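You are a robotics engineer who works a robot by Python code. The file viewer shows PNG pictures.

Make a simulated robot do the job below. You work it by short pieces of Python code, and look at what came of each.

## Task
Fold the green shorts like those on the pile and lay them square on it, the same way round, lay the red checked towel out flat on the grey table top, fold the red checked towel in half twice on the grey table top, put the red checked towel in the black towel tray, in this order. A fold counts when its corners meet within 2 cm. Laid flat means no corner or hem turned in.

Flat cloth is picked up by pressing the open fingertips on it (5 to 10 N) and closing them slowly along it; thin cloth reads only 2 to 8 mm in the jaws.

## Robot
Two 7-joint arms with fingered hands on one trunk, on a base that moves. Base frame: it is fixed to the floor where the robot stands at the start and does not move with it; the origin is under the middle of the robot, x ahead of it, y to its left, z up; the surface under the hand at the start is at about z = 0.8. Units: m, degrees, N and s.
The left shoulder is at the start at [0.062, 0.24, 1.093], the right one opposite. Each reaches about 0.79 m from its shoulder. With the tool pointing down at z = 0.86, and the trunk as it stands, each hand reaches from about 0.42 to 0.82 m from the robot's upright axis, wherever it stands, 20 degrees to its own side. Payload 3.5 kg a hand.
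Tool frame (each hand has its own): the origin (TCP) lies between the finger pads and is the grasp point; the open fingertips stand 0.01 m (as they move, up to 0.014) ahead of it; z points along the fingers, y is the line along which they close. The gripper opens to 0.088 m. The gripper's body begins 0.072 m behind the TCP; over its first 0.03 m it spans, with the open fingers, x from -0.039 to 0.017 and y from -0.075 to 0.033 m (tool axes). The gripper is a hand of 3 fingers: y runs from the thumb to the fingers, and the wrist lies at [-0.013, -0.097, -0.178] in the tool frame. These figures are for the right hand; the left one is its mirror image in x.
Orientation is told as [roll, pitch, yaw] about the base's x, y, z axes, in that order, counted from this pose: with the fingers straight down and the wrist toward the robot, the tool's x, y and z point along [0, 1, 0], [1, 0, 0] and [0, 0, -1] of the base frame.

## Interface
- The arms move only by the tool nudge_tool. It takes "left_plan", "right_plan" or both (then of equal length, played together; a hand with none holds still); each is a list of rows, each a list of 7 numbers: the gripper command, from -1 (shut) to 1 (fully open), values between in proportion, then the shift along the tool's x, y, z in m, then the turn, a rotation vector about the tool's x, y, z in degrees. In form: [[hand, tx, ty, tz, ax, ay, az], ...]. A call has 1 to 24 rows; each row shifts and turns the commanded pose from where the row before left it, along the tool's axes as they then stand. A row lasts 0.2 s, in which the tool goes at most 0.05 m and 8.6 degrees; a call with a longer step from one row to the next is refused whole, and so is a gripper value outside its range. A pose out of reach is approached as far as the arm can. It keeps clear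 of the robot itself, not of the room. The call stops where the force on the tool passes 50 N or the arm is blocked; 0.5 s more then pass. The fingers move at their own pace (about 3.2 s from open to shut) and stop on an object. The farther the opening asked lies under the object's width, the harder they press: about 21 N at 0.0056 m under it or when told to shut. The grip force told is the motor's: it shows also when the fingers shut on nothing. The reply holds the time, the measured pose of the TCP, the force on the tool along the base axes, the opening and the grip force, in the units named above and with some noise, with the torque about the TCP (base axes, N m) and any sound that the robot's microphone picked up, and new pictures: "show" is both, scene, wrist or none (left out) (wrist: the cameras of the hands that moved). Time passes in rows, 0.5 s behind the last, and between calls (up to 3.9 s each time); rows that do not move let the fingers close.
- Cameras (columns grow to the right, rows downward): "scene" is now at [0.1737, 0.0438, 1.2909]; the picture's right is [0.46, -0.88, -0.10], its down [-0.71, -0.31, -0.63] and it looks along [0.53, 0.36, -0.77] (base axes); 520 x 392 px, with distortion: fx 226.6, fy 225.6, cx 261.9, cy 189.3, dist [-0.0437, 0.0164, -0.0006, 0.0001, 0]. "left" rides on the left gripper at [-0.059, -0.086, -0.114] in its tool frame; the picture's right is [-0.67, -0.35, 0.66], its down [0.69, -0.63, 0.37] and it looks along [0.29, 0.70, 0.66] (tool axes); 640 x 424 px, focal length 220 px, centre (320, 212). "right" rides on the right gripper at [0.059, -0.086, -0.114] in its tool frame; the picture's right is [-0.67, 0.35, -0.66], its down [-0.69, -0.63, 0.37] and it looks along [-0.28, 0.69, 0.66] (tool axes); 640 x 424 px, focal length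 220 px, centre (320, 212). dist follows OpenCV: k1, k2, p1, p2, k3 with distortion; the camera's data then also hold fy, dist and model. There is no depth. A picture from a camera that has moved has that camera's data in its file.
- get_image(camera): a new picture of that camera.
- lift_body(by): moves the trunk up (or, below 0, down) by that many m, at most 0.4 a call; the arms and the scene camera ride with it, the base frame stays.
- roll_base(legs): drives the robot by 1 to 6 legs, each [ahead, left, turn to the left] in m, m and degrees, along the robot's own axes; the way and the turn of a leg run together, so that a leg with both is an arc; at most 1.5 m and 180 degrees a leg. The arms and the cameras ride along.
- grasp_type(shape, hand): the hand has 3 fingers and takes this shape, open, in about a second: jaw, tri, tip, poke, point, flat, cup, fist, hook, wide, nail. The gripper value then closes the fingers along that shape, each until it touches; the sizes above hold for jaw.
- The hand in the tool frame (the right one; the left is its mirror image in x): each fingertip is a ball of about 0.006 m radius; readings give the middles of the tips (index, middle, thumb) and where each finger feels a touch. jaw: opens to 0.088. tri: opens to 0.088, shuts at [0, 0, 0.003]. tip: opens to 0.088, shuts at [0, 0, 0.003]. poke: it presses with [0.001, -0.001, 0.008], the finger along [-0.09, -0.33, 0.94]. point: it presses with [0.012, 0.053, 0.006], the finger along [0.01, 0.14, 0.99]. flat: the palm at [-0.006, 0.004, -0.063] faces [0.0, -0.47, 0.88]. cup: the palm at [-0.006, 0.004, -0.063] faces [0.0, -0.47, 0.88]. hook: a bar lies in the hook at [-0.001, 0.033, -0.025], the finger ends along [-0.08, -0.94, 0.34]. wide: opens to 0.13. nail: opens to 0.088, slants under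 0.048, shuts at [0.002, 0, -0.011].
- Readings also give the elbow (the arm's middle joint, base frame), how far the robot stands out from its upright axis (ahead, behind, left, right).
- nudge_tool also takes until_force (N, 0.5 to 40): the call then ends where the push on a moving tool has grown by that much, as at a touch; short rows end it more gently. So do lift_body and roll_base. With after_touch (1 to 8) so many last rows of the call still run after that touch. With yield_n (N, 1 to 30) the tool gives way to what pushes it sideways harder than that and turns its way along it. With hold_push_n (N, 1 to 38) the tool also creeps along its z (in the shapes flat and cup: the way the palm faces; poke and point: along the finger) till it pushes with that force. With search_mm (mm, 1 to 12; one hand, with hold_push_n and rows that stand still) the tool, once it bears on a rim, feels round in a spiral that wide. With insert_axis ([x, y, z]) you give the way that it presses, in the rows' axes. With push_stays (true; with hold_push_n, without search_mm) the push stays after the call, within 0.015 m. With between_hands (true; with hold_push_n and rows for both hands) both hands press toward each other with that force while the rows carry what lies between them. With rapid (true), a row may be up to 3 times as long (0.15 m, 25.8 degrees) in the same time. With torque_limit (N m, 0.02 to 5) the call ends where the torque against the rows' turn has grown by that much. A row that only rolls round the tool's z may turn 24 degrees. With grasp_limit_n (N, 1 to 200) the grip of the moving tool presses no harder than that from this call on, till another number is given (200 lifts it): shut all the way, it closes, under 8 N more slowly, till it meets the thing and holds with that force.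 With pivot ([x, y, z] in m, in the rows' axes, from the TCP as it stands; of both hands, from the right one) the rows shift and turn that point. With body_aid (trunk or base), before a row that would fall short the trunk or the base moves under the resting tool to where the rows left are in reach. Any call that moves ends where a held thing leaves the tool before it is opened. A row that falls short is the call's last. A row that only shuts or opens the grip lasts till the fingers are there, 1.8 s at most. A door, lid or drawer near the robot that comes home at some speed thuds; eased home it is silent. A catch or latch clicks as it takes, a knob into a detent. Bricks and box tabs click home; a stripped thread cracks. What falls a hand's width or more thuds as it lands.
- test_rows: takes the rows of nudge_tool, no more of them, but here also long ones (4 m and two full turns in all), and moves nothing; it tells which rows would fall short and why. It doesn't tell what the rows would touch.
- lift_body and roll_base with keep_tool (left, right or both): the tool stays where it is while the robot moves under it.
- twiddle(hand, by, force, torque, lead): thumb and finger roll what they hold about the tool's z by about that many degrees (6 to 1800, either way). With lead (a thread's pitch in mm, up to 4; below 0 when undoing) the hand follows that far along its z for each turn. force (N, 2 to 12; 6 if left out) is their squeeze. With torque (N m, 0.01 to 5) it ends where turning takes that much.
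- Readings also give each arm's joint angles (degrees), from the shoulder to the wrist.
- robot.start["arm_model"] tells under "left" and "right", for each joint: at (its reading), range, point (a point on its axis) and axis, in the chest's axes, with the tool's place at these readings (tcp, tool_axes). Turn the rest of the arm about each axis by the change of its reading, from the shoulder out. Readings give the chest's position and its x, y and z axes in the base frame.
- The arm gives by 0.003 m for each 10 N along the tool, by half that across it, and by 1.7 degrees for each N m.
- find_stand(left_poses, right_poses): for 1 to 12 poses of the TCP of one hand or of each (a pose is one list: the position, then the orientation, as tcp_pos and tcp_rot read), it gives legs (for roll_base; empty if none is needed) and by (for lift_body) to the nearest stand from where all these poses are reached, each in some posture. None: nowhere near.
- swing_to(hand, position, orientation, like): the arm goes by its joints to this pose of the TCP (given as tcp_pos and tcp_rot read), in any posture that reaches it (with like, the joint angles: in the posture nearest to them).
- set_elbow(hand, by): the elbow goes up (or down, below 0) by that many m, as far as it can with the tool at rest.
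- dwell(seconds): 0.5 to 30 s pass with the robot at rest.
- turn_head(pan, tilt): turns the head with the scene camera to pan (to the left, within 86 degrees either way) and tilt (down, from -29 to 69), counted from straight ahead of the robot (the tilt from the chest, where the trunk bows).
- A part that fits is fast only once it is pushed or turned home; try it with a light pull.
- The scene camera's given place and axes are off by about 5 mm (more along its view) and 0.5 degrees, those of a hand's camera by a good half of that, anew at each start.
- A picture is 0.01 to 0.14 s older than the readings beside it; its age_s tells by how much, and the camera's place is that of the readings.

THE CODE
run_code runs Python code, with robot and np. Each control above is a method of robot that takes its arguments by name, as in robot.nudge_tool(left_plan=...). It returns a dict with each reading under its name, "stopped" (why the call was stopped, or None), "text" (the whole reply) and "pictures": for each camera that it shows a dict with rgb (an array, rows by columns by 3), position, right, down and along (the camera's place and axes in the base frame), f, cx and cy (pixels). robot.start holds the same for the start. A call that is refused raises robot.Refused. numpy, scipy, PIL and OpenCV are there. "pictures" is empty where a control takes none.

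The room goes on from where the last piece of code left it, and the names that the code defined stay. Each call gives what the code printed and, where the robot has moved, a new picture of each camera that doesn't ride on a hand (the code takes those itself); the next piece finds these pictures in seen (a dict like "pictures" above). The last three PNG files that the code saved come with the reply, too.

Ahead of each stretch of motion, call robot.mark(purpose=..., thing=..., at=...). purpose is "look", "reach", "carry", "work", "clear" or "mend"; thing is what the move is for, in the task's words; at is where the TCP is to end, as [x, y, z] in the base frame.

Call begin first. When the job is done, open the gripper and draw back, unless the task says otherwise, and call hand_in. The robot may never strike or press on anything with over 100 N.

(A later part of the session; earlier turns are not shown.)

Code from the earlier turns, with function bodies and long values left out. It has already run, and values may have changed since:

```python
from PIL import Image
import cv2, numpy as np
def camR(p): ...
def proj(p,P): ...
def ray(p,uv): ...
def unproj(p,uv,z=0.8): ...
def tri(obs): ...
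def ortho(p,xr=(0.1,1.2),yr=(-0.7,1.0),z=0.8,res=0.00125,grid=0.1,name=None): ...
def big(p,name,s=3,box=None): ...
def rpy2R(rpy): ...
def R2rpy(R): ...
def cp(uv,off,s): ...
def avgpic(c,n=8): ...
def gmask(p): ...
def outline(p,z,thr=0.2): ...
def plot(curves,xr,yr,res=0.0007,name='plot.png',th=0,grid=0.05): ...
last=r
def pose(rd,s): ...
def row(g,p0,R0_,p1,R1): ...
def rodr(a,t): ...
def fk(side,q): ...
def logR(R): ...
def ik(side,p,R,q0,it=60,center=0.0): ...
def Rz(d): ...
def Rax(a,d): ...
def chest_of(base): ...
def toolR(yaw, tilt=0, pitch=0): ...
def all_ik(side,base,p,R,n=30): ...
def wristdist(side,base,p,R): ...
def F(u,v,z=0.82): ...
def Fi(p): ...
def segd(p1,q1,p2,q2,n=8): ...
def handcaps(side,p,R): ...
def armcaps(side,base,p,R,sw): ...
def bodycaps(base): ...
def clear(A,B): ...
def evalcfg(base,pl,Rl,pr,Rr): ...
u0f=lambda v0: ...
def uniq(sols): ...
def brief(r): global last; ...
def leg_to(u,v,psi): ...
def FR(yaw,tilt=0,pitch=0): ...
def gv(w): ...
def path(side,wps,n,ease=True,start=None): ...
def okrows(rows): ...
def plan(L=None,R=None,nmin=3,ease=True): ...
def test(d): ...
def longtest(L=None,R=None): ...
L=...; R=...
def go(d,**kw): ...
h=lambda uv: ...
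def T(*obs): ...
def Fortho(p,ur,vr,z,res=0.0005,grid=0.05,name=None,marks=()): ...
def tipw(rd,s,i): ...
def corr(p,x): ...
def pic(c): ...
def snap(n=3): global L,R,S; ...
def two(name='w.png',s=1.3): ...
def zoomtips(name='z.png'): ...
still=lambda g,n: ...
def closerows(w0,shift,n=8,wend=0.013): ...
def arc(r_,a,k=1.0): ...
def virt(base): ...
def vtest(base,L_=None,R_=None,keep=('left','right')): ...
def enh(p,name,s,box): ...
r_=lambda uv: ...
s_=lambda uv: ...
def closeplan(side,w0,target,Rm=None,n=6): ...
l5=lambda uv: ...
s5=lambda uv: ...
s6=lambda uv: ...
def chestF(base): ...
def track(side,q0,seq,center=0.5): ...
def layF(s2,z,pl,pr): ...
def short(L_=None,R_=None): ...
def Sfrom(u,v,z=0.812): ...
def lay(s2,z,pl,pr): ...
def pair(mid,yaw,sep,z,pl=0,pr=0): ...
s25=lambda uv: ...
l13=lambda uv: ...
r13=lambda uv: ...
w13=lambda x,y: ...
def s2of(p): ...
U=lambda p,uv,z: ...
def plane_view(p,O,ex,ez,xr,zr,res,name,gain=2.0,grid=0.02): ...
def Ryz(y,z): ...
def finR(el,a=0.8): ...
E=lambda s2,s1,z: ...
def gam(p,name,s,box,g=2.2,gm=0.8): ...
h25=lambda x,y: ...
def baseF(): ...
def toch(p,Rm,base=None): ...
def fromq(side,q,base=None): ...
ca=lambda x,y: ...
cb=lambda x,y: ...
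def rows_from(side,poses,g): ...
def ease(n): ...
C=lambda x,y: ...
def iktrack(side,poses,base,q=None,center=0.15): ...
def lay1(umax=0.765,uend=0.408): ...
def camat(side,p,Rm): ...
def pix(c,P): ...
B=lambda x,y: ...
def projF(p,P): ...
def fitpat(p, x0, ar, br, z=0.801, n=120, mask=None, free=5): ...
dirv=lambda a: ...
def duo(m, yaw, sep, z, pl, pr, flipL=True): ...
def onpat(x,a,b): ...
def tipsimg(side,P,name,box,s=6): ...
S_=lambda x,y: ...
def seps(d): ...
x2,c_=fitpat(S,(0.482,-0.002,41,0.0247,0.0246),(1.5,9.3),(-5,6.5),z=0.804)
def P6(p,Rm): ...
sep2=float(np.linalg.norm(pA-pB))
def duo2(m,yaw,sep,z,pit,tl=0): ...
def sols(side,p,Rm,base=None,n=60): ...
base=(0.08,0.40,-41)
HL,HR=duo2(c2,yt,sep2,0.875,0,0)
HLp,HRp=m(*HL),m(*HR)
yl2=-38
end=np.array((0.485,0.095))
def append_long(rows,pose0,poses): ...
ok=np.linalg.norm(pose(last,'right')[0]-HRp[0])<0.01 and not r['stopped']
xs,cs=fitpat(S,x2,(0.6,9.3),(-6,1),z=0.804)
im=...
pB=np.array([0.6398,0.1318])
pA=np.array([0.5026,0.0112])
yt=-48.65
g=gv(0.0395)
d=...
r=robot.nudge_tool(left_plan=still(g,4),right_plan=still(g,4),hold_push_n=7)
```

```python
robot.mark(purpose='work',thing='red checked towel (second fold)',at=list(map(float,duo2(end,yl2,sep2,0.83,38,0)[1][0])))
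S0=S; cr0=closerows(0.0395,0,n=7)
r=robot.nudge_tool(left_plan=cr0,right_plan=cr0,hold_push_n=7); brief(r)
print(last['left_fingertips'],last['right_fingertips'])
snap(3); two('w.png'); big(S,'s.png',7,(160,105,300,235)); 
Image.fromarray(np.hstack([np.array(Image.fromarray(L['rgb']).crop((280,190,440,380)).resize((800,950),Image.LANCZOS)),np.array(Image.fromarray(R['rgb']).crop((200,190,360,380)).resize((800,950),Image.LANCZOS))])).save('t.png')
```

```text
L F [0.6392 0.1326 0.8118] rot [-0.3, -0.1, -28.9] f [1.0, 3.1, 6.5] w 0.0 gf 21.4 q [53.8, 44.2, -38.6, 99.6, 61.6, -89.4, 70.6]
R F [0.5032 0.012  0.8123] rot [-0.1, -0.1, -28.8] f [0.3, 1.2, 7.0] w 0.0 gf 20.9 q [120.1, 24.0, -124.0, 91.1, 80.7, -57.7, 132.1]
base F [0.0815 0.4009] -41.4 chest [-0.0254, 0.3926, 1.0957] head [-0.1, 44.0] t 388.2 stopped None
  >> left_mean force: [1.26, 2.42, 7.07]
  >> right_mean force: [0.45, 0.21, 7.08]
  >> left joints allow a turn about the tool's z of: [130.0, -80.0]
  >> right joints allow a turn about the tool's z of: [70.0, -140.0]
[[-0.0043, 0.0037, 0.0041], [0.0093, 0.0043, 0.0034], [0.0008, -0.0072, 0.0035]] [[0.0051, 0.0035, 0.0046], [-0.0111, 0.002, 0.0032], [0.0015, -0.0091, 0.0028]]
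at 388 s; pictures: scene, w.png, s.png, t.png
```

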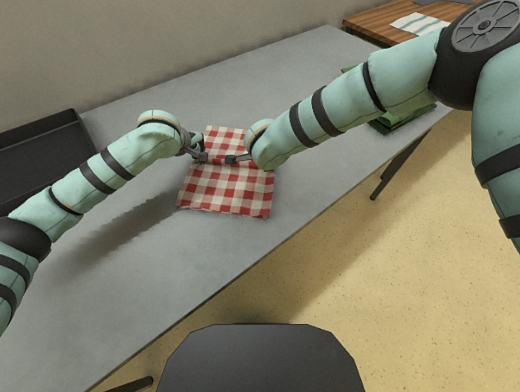

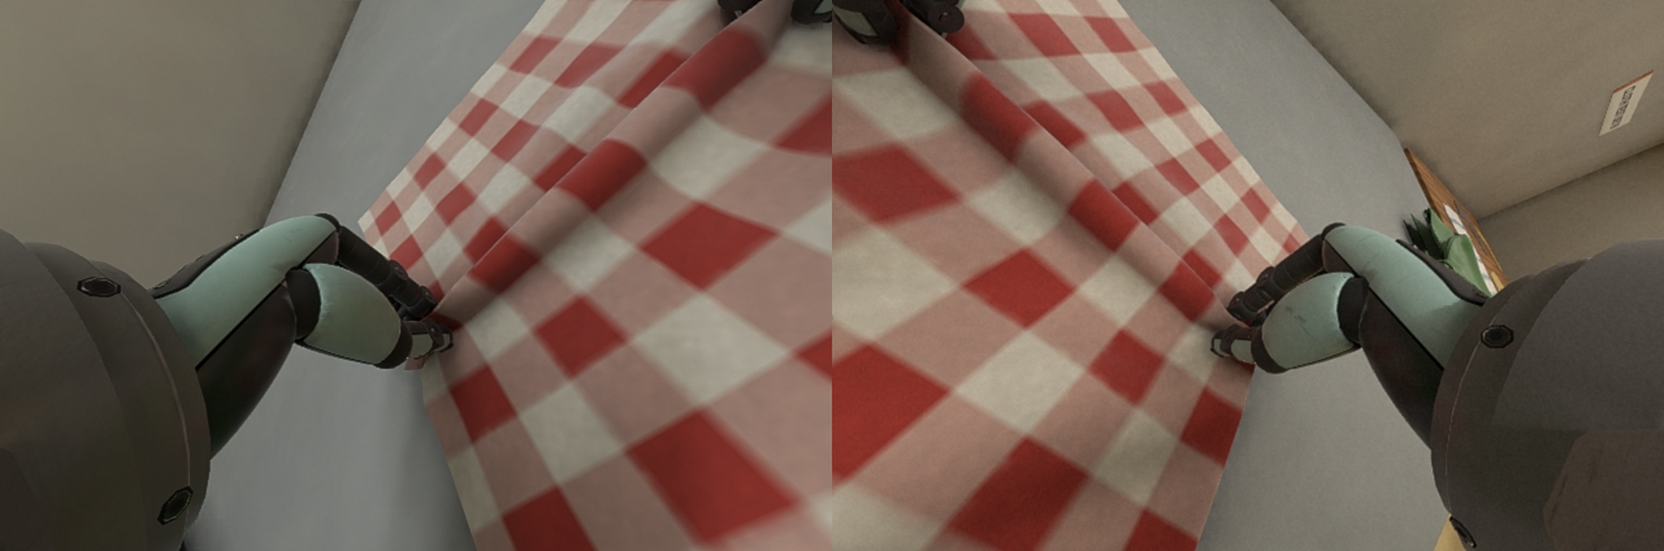

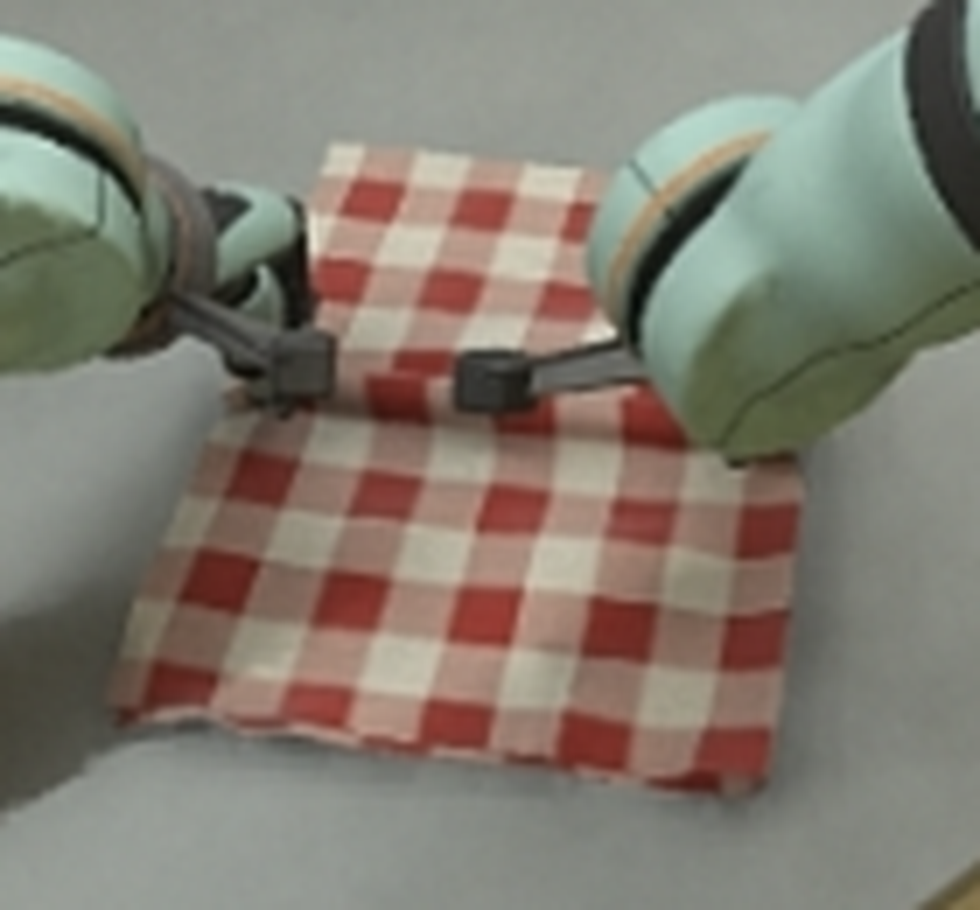

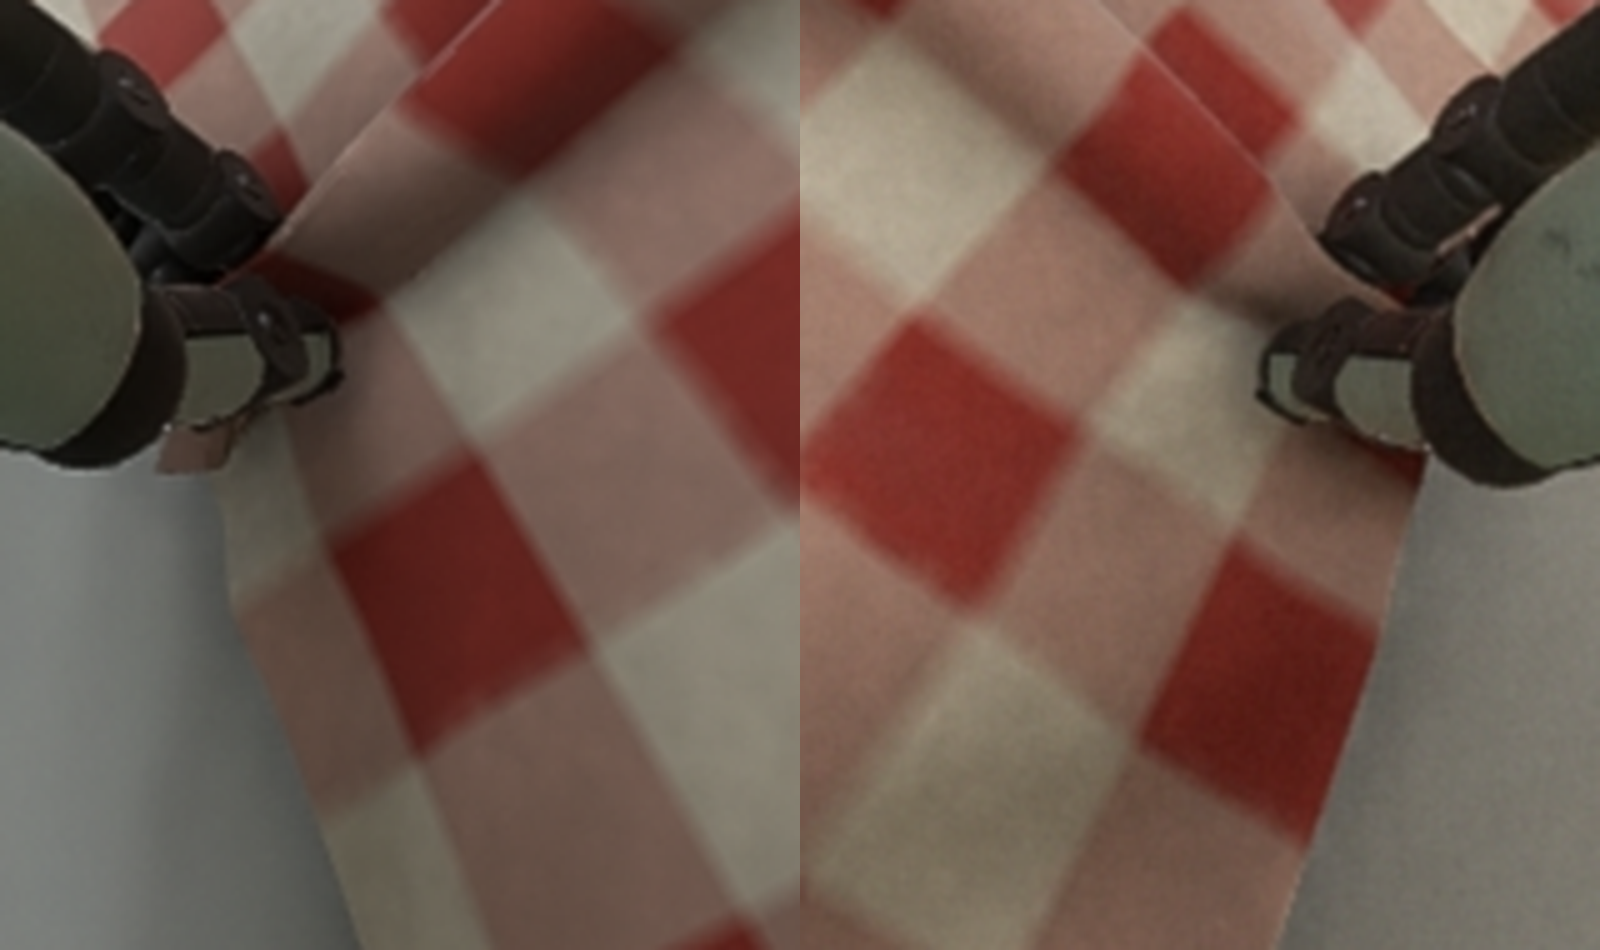

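```python
pl,pr=Fi(pose(last,'left')[0])[:2],Fi(pose(last,'right')[0])[:2]; c2=(pl+pr)/2; sep2=float(np.linalg.norm(pl-pr))
yl2=-38; end=np.array((0.487,0.097)); st2=end+0.205*dirv(yl2); print(c2,st2)
W=[(0.35,duo2(c2+0.002*dirv(yt),yt,sep2,0.885,4,0)),(0.7,duo2(c2+0.35*(st2-c2),yt+4,sep2,0.962,16,0)),(1,duo2(st2,yl2,sep2,0.978,28,0))]
d=plan(L=[(f,*w[0],-1) for f,w in W],R=[(f,*w[1],-1) for f,w in W],nmin=12); t=robot.test_rows(**d); ok='every row is in reach' in t['text']; print(ok,seps(d))
if ok:
    r=go(d); snap(3); two('w.png'); big(S,'s.png',5,(130,50,330,220))
```

```text
[0.5712 0.0723] [ 0.6485 -0.0292]
True [0.1818 0.1818 0.1818 0.1818 0.1818 0.1817 0.1817 0.1818 0.1817 0.1816 0.1816 0.1818]
L F [0.7046 0.0424 0.9727] rot [0.5, -28.0, -18.3] f [1.1, 0.0, 0.4] w 0.0 gf 21.1 q [68.9, 38.5, -37.5, 93.1, 38.4, -87.6, 80.9]
R F [ 0.592  -0.1015  0.9738] rot [-0.3, -28.1, -17.8] f [-0.8, -0.9, -2.5] w 0.0 gf 20.6 q [125.4, 34.2, -122.4, 82.8, 53.4, -50.6, 126.5]
base F [0.0815 0.4009] -41.4 chest [-0.0232, 0.3915, 1.0962] head [-0.1, 44.0] t 391.7 stopped None
  >> left joints allow a turn about the tool's z of: [130.0, -100.0]
  >> right joints allow a turn about the tool's z of: [80.0, -100.0]
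at 392 s; pictures: scene, w.png, s.png
```

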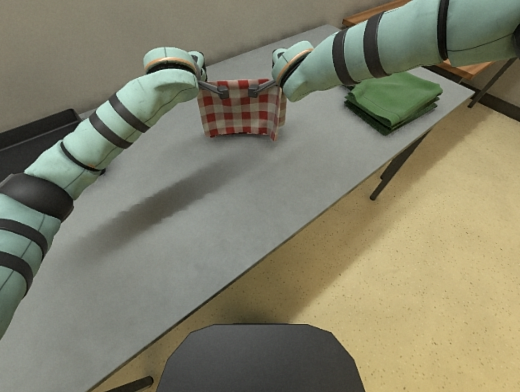

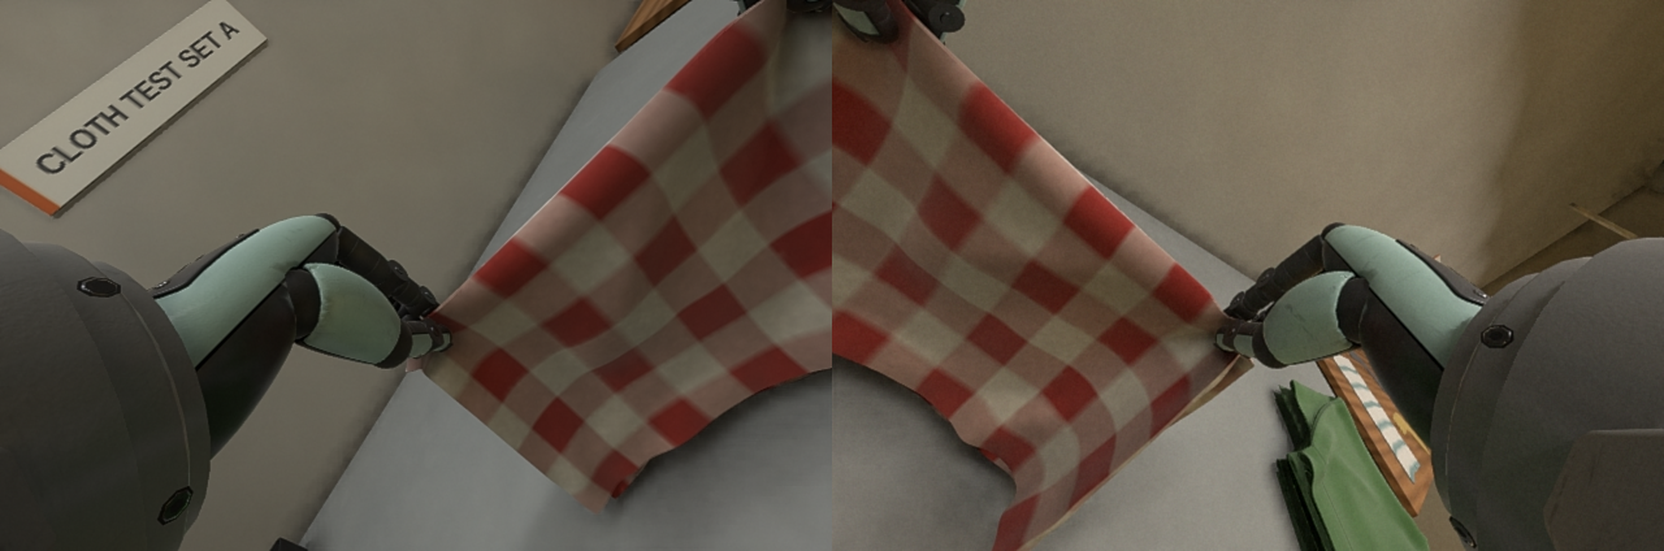

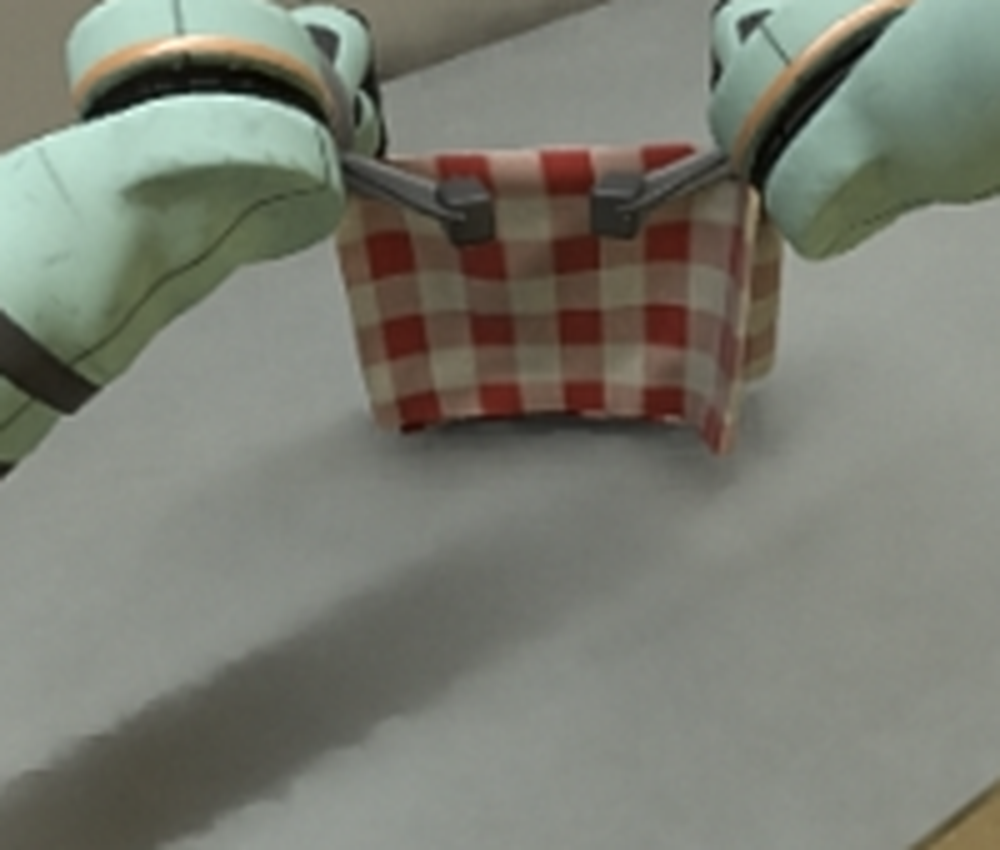

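```python
gam(R,'a.png',4,(0,230,360,424),1.4); gam(S,'b.png',12,(245,80,300,150),1.4); gam(L,'c.png',4,(300,230,640,424),1.4)
```

```text
at 392 s; pictures: a.png, b.png, c.png
```

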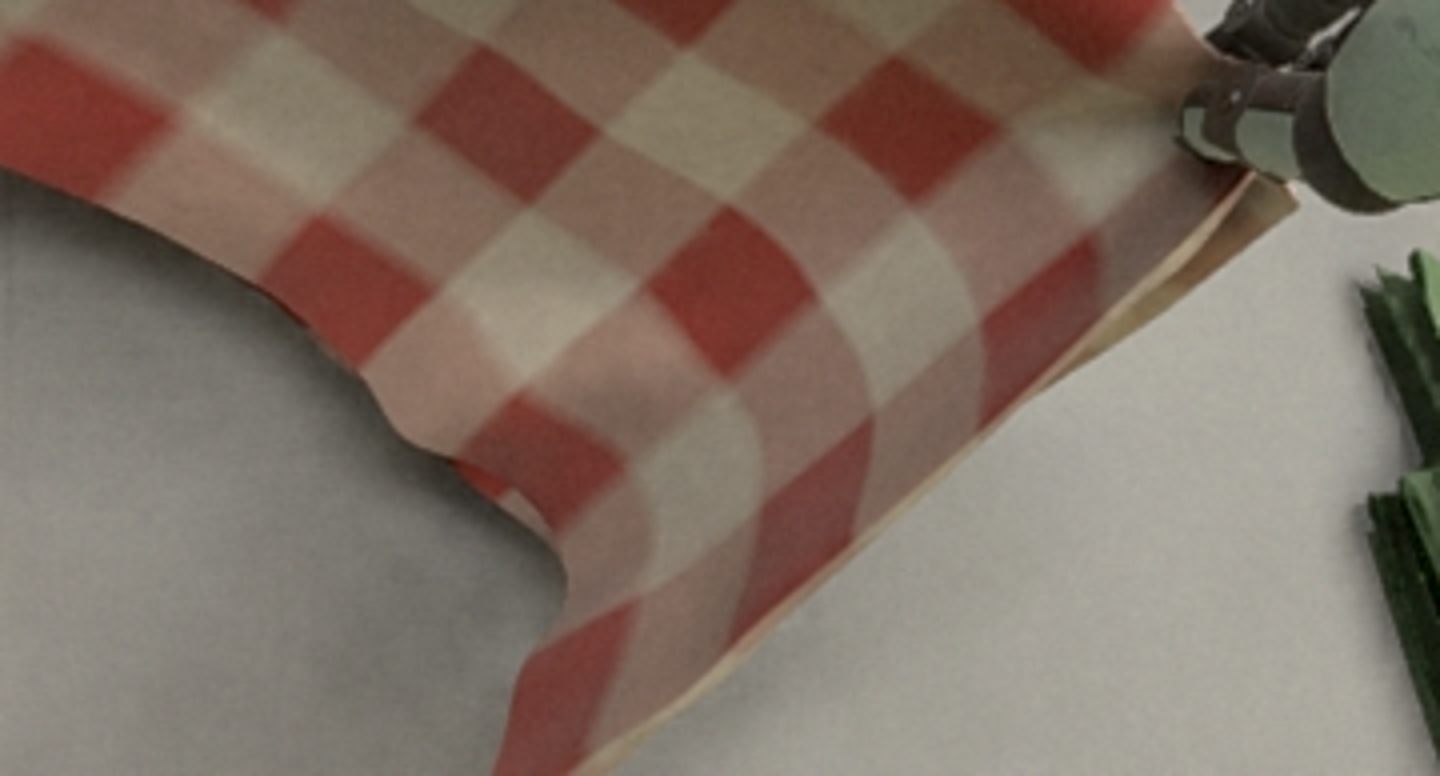

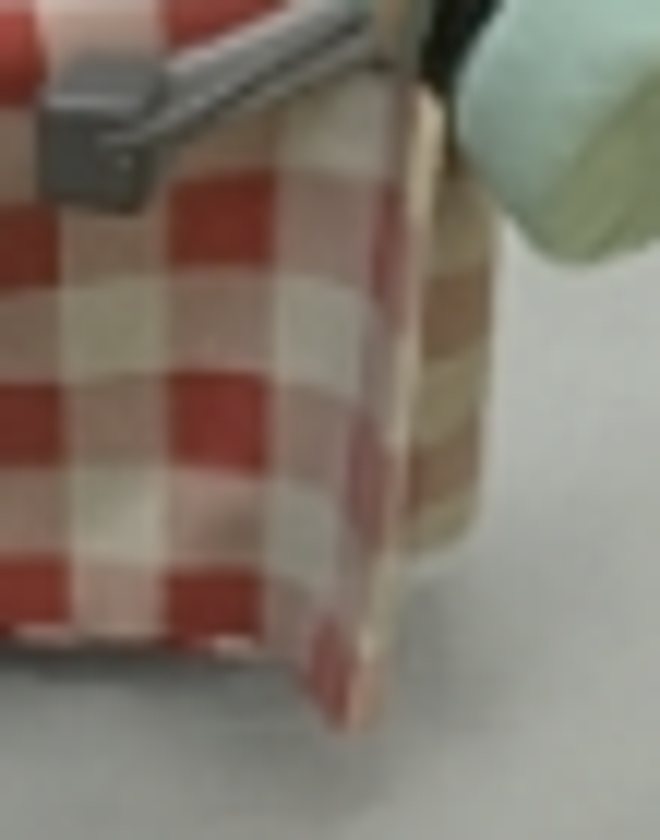

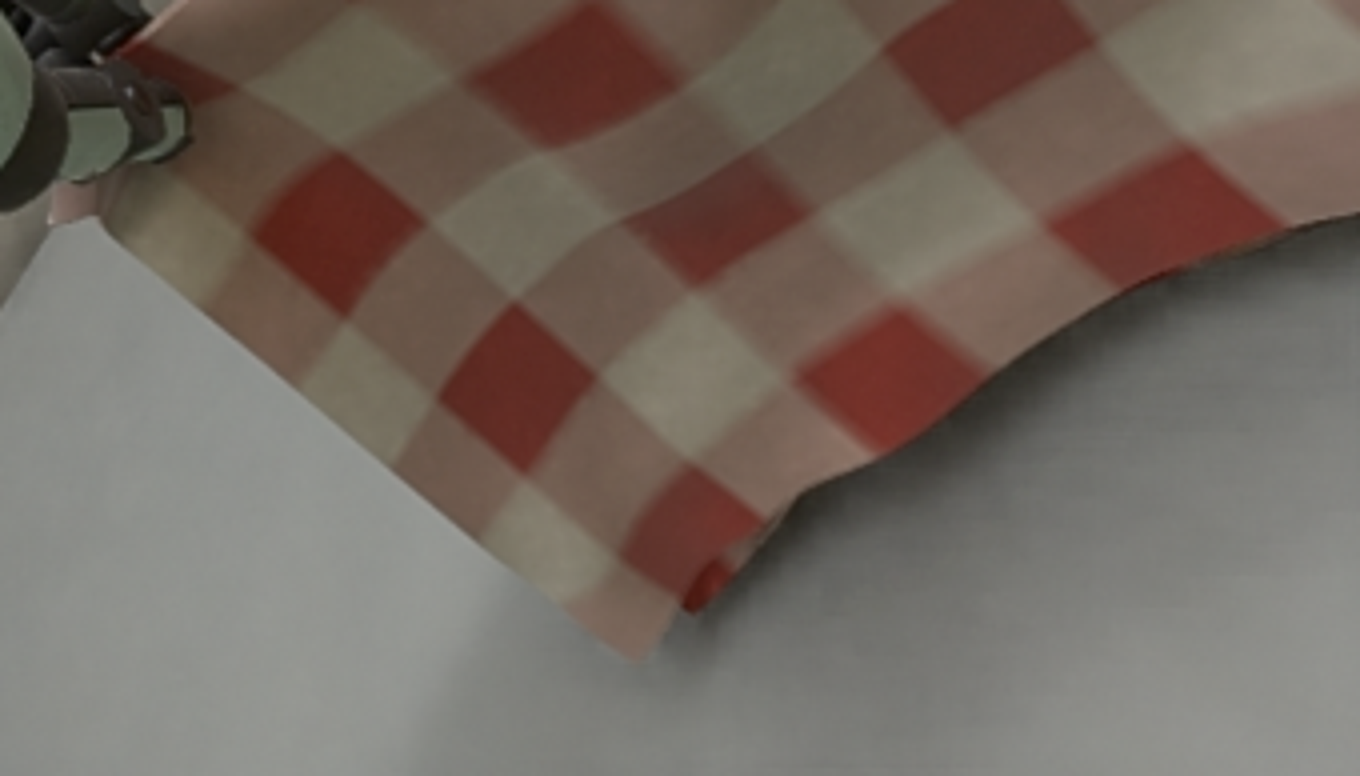

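```python
A=lambda x,y:(x/4,230+y/4); B=lambda x,y:(245+x/12,80+y/12); C=lambda x,y:(300+x/4,230+y/4)
pR_=Fi(pose(last,'right')[0])
def rel(o): X=o[0]; return ('ahead %.3f left %.3f z %.3f'%((X[:2]-pR_[:2])@dirv(yl2),(X[:2]-pR_[:2])@dirv(yl2+90),X[2]),o[1])
print(rel(T((R,A(455,460)),(S,B(165,640)))))
print(rel(T((R,A(555,540)),(S,B(262,645)))))
print(rel(T((R,A(525,660)),(S,B(298,675)))))
print(rel(T((R,A(635,598)),(S,B(320,605)))))
print(rel(T((R,A(870,418)),(S,B(362,410)))))
print('edge',rel(T((R,A(728,648)),(S,B(370,565)))))
S5=lambda x,y:(130+x/5,50+y/5)
print('left corner',rel(T((L,C(640,665)),(S,S5(381,432)))),rel(T((L,C(692,612)),(S,S5(402,436)))))
```

```text
('ahead -0.020 left 0.047 z 0.819', [0.0003, 0.0003])
('ahead -0.024 left 0.024 z 0.820', [0.0002, 0.0002])
('ahead -0.044 left 0.017 z 0.828', [0.0001, 0.0001])
('ahead -0.038 left 0.011 z 0.845', [0.0004, 0.0004])
('ahead -0.021 left 0.002 z 0.886', [0.0001, 0.0001])
edge ('ahead -0.050 left 0.001 z 0.868', [0.0012, 0.0012])
left corner ('ahead -0.026 left 0.202 z 0.821', [0.0003, 0.0003]) ('ahead -0.016 left 0.192 z 0.807', [0.0001, 0.0001])
at 392 s; pictures: none, as the robot has not moved
```

```python
W=duo2(st2,yl2,sep2+0.002,0.976,30,0)
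d=plan(L=[(1,*W[0],-1)],R=[(1,W[1][0],FR(yl2+28,0,30),-1)],nmin=4); t=robot.test_rows(**d); ok='every row is in reach' in t['text']; print(ok)
if ok:
    r=go(d); snap(3); two('w.png'); big(S,'s.png',6,(170,50,320,180))
```

```text
True
L F [0.705  0.0426 0.9766] rot [-0.2, -29.8, -17.9] f [2.1, 1.5, -1.3] w 0.0 gf 21.0 q [68.2, 38.9, -37.3, 94.1, 36.4, -86.5, 81.5]
R F [ 0.5923 -0.1015  0.9756] rot [0.5, -30.2, 9.6] f [0.5, 0.3, -1.1] w 0.0 gf 20.8 q [115.9, 46.0, -113.4, 81.3, 19.8, -17.2, 112.9]
base F [0.0815 0.4009] -41.4 chest [-0.0233, 0.3911, 1.0962] head [-0.1, 44.0] t 395.3 stopped None
  >> left joints allow a turn about the tool's z of: [140.0, -100.0]
  >> right joints allow a turn about the tool's z of: [130.0, -70.0]
at 396 s; pictures: scene, w.png, s.png
```

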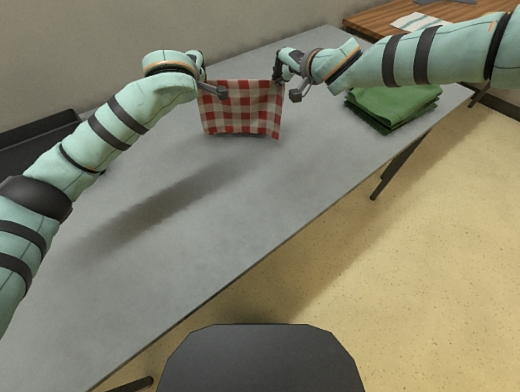

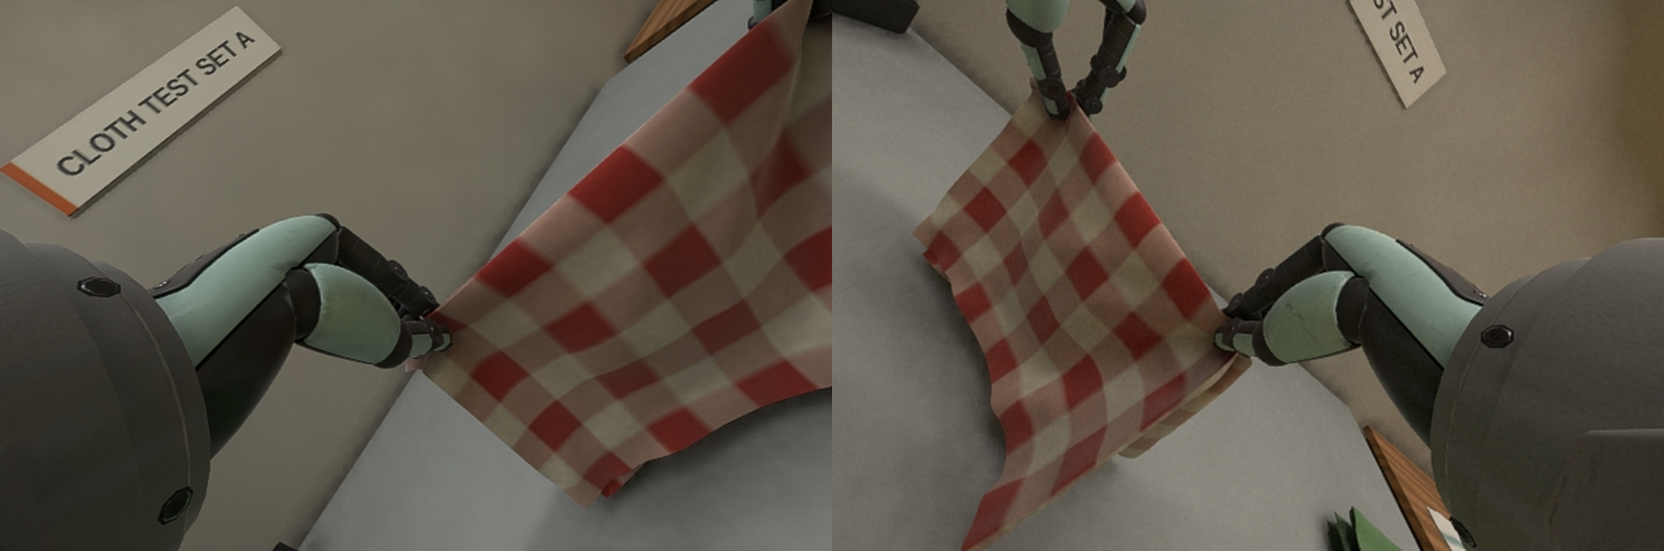

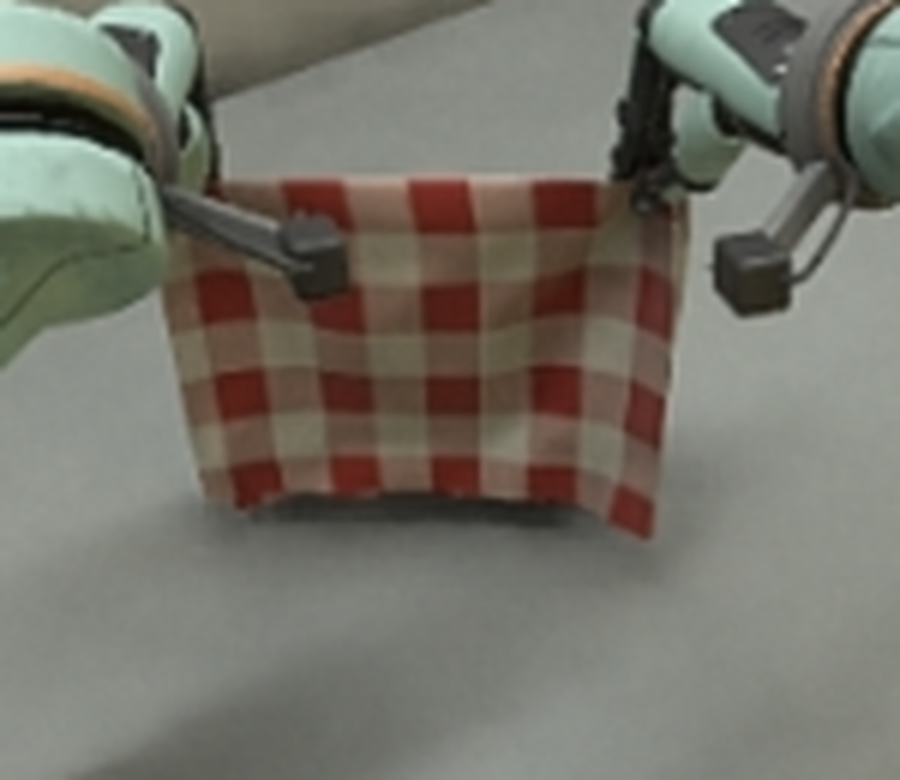

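```python
pts=[(0.12,0.014,0.003,0.962,28),(0.28,0.05,0.013,0.945,26),(0.48,0.097,0.02,0.917,22),(0.68,0.143,0.022,0.878,16),(0.86,0.183,0.022,0.842,12),(1,0.212,0.022,0.831,10)]
WL=[];WR=[]
for f,s_,l_,z,dy in pts:
    w=duo2(st2-s_*dirv(yl2)+l_*dirv(yl2+90),yl2,sep2+0.002,z,30+12*f,0)
    WL.append((f,*w[0],-1)); WR.append((f,w[1][0],FR(yl2+dy,0,30+12*f),-1))
d=plan(L=WL,R=WR,nmin=14); t=robot.test_rows(**d); ok='every row is in reach' in t['text']; print(ok,Fi(WR[-1][1]),Fi(WL[-1][1]))
if ok:
    r=go(d); snap(3); two('w.png'); big(S,'s.png',5,(150,100,350,260))
else: test(d)
```

```text
True [0.4385 0.0462 0.831 ] [0.5516 0.1911 0.831 ]
L F [0.5515 0.1914 0.8307] rot [-0.2, -42.0, -17.8] f [2.3, -0.7, 0.5] w 0.0 gf 21.3 q [29.1, 44.3, -52.2, 130.6, -8.7, -93.6, 105.8]
R F [0.4374 0.0464 0.8315] rot [-0.4, -41.7, -7.6] f [1.7, -0.8, -1.5] w 0.0 gf 21.1 q [78.8, 41.6, -99.5, 122.8, 13.0, -106.5, 143.9]
base F [0.0815 0.4009] -41.4 chest [-0.0248, 0.392, 1.0963] head [-0.1, 44.0] t 399.3 stopped None
  >> left joints allow a turn about the tool's z of: [130.0, -70.0]
  >> right joints allow a turn about the tool's z of: [90.0, -220.0]
at 399 s; pictures: scene, w.png, s.png
```

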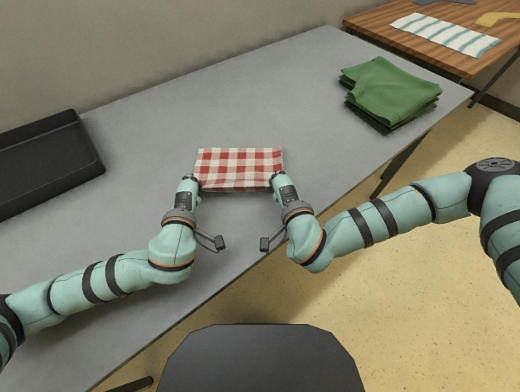

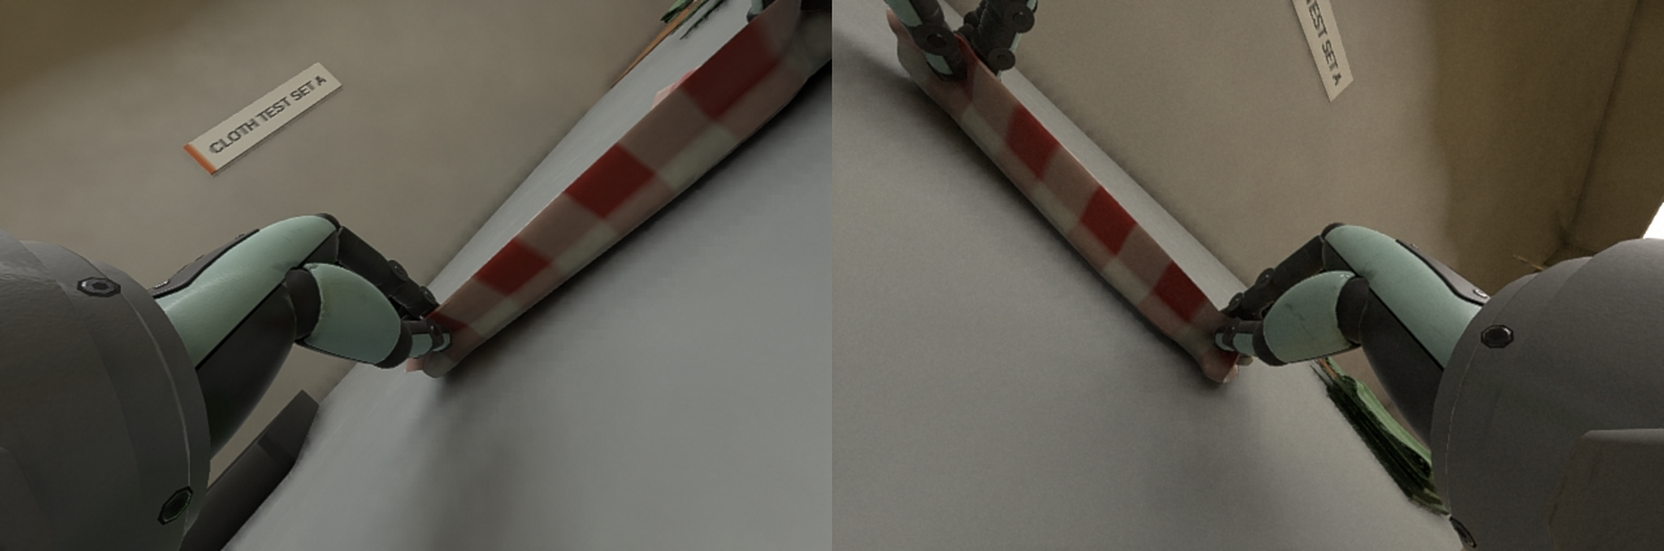

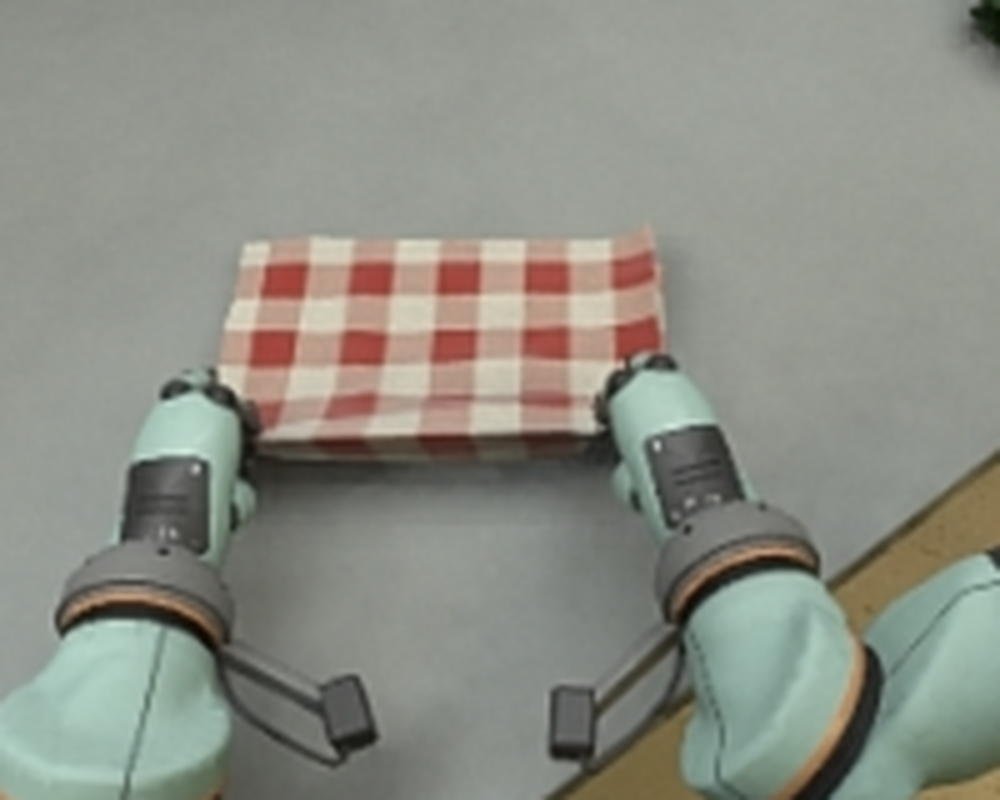

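```python
pL,RL=pose(last,'left'); pR,RR=pose(last,'right'); fw=F(*dirv(yl2),0); lf=F(*dirv(yl2+90),0); g=gv(0.04); up=np.array([0,0,1.])
tL=pL+0.03*fw+0.085*lf+0.035*up
d=plan(L=[(0.3,pL-0.028*fw+0.003*up,RL,gv(0.028)),(0.6,pL-0.025*fw+0.035*lf+0.03*up,FR(yl2-18,0,32),g),(1,tL,FR(yl2-52,0,22),g)],
       R=[(0.3,pR-0.028*fw+0.003*up,RR,gv(0.028)),(1,pR-0.025*fw+0.04*up,FR(yl2+6,0,18),g)])
d={k:still(gv(0.024),1)+v for k,v in d.items()}; t=robot.test_rows(**d); ok='every row is in reach' in t['text']; print(ok,len(d['left_plan']))
cc=(pL+0.14*fw+0.025*lf); cc[2]=0.805; print(pix(camat('left',tL,FR(yl2-52,0,22)),cc),Fi(camat('left',tL,FR(yl2-52,0,22))['position']),Fi(cc))
```

```text
True 14
(array([326., 248.]), 0.294) [0.5685 0.3624 0.9392] [0.6772 0.1249 0.805 ]
at 399 s; pictures: scene
```

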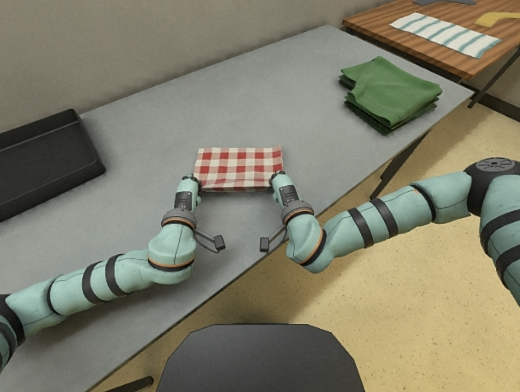

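```python
for a_,l_,yw,pt in ((0.10,0.06,-45,22),(0.09,0.065,-35,20),(0.11,0.055,-55,20),(0.07,0.06,-30,20)):
    tL=pL+a_*fw+l_*lf+0.03*up; c=camat('left',tL,FR(yl2+yw,0,pt)); print(a_,l_,yw,pix(c,cc),Fi(c['position']).round(3))
tL=pL+0.105*fw+0.06*lf+0.03*up; RLk=FR(yl2-48,0,22)
d=plan(L=[(0.25,pL-0.028*fw+0.003*up,RL,gv(0.028)),(0.52,pL-0.012*fw+0.04*lf+0.035*up,FR(yl2-15,0,33),g),(1,tL,RLk,g)],
       R=[(0.25,pR-0.028*fw+0.003*up,RR,gv(0.028)),(1,pR-0.025*fw+0.04*up,FR(yl2+6,0,18),g)])
d={k:still(gv(0.024),1)+v for k,v in d.items()}; t=robot.test_rows(**d); ok='every row is in reach' in t['text']; print(ok,len(d['left_plan']))
if ok:
    robot.mark(purpose='clear',thing='red checked towel (second fold; see its corners)',at=list(map(float,tL)))
    r=go(d); snap(5); two('w.png'); big(S,'s.png',8,(175,125,305,215)); gam(L,'a.png',6,(330,130,530,330),1.3)
```

```text
0.1 0.06 -45 (array([361., 252.]), 0.227) [0.594 0.291 0.934]
0.09 0.065 -35 (array([362., 239.]), 0.234) [0.571 0.285 0.938]
0.11 0.055 -55 (array([359., 260.]), 0.22) [0.619 0.29  0.938]
0.07 0.06 -30 (array([352., 236.]), 0.247) [0.544 0.285 0.938]
True 12
L F [0.6717 0.1729 0.8608] rot [0.1, -22.2, -66.1] f [2.4, 2.7, 1.1] w 0.0392 gf 0.1 q [96.6, 77.1, -109.8, 100.9, 47.4, 6.3, 43.3]
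R F [0.4177 0.061  0.8711] rot [0.2, -18.3, -12.3] f [-0.5, -0.2, -2.0] w 0.0386 gf 0.1 q [84.9, 44.9, -83.1, 130.3, 53.9, -108.7, 134.2]
base F [0.0815 0.4009] -41.4 chest [-0.0237, 0.3921, 1.0957] head [-0.1, 44.0] t 403.4 stopped None
  >> left joints allow a turn about the tool's z of: [280.0, 0.0]
  >> right joints allow a turn about the tool's z of: [20.0, -180.0]
at 403 s; pictures: scene, w.png, s.png, a.png
```

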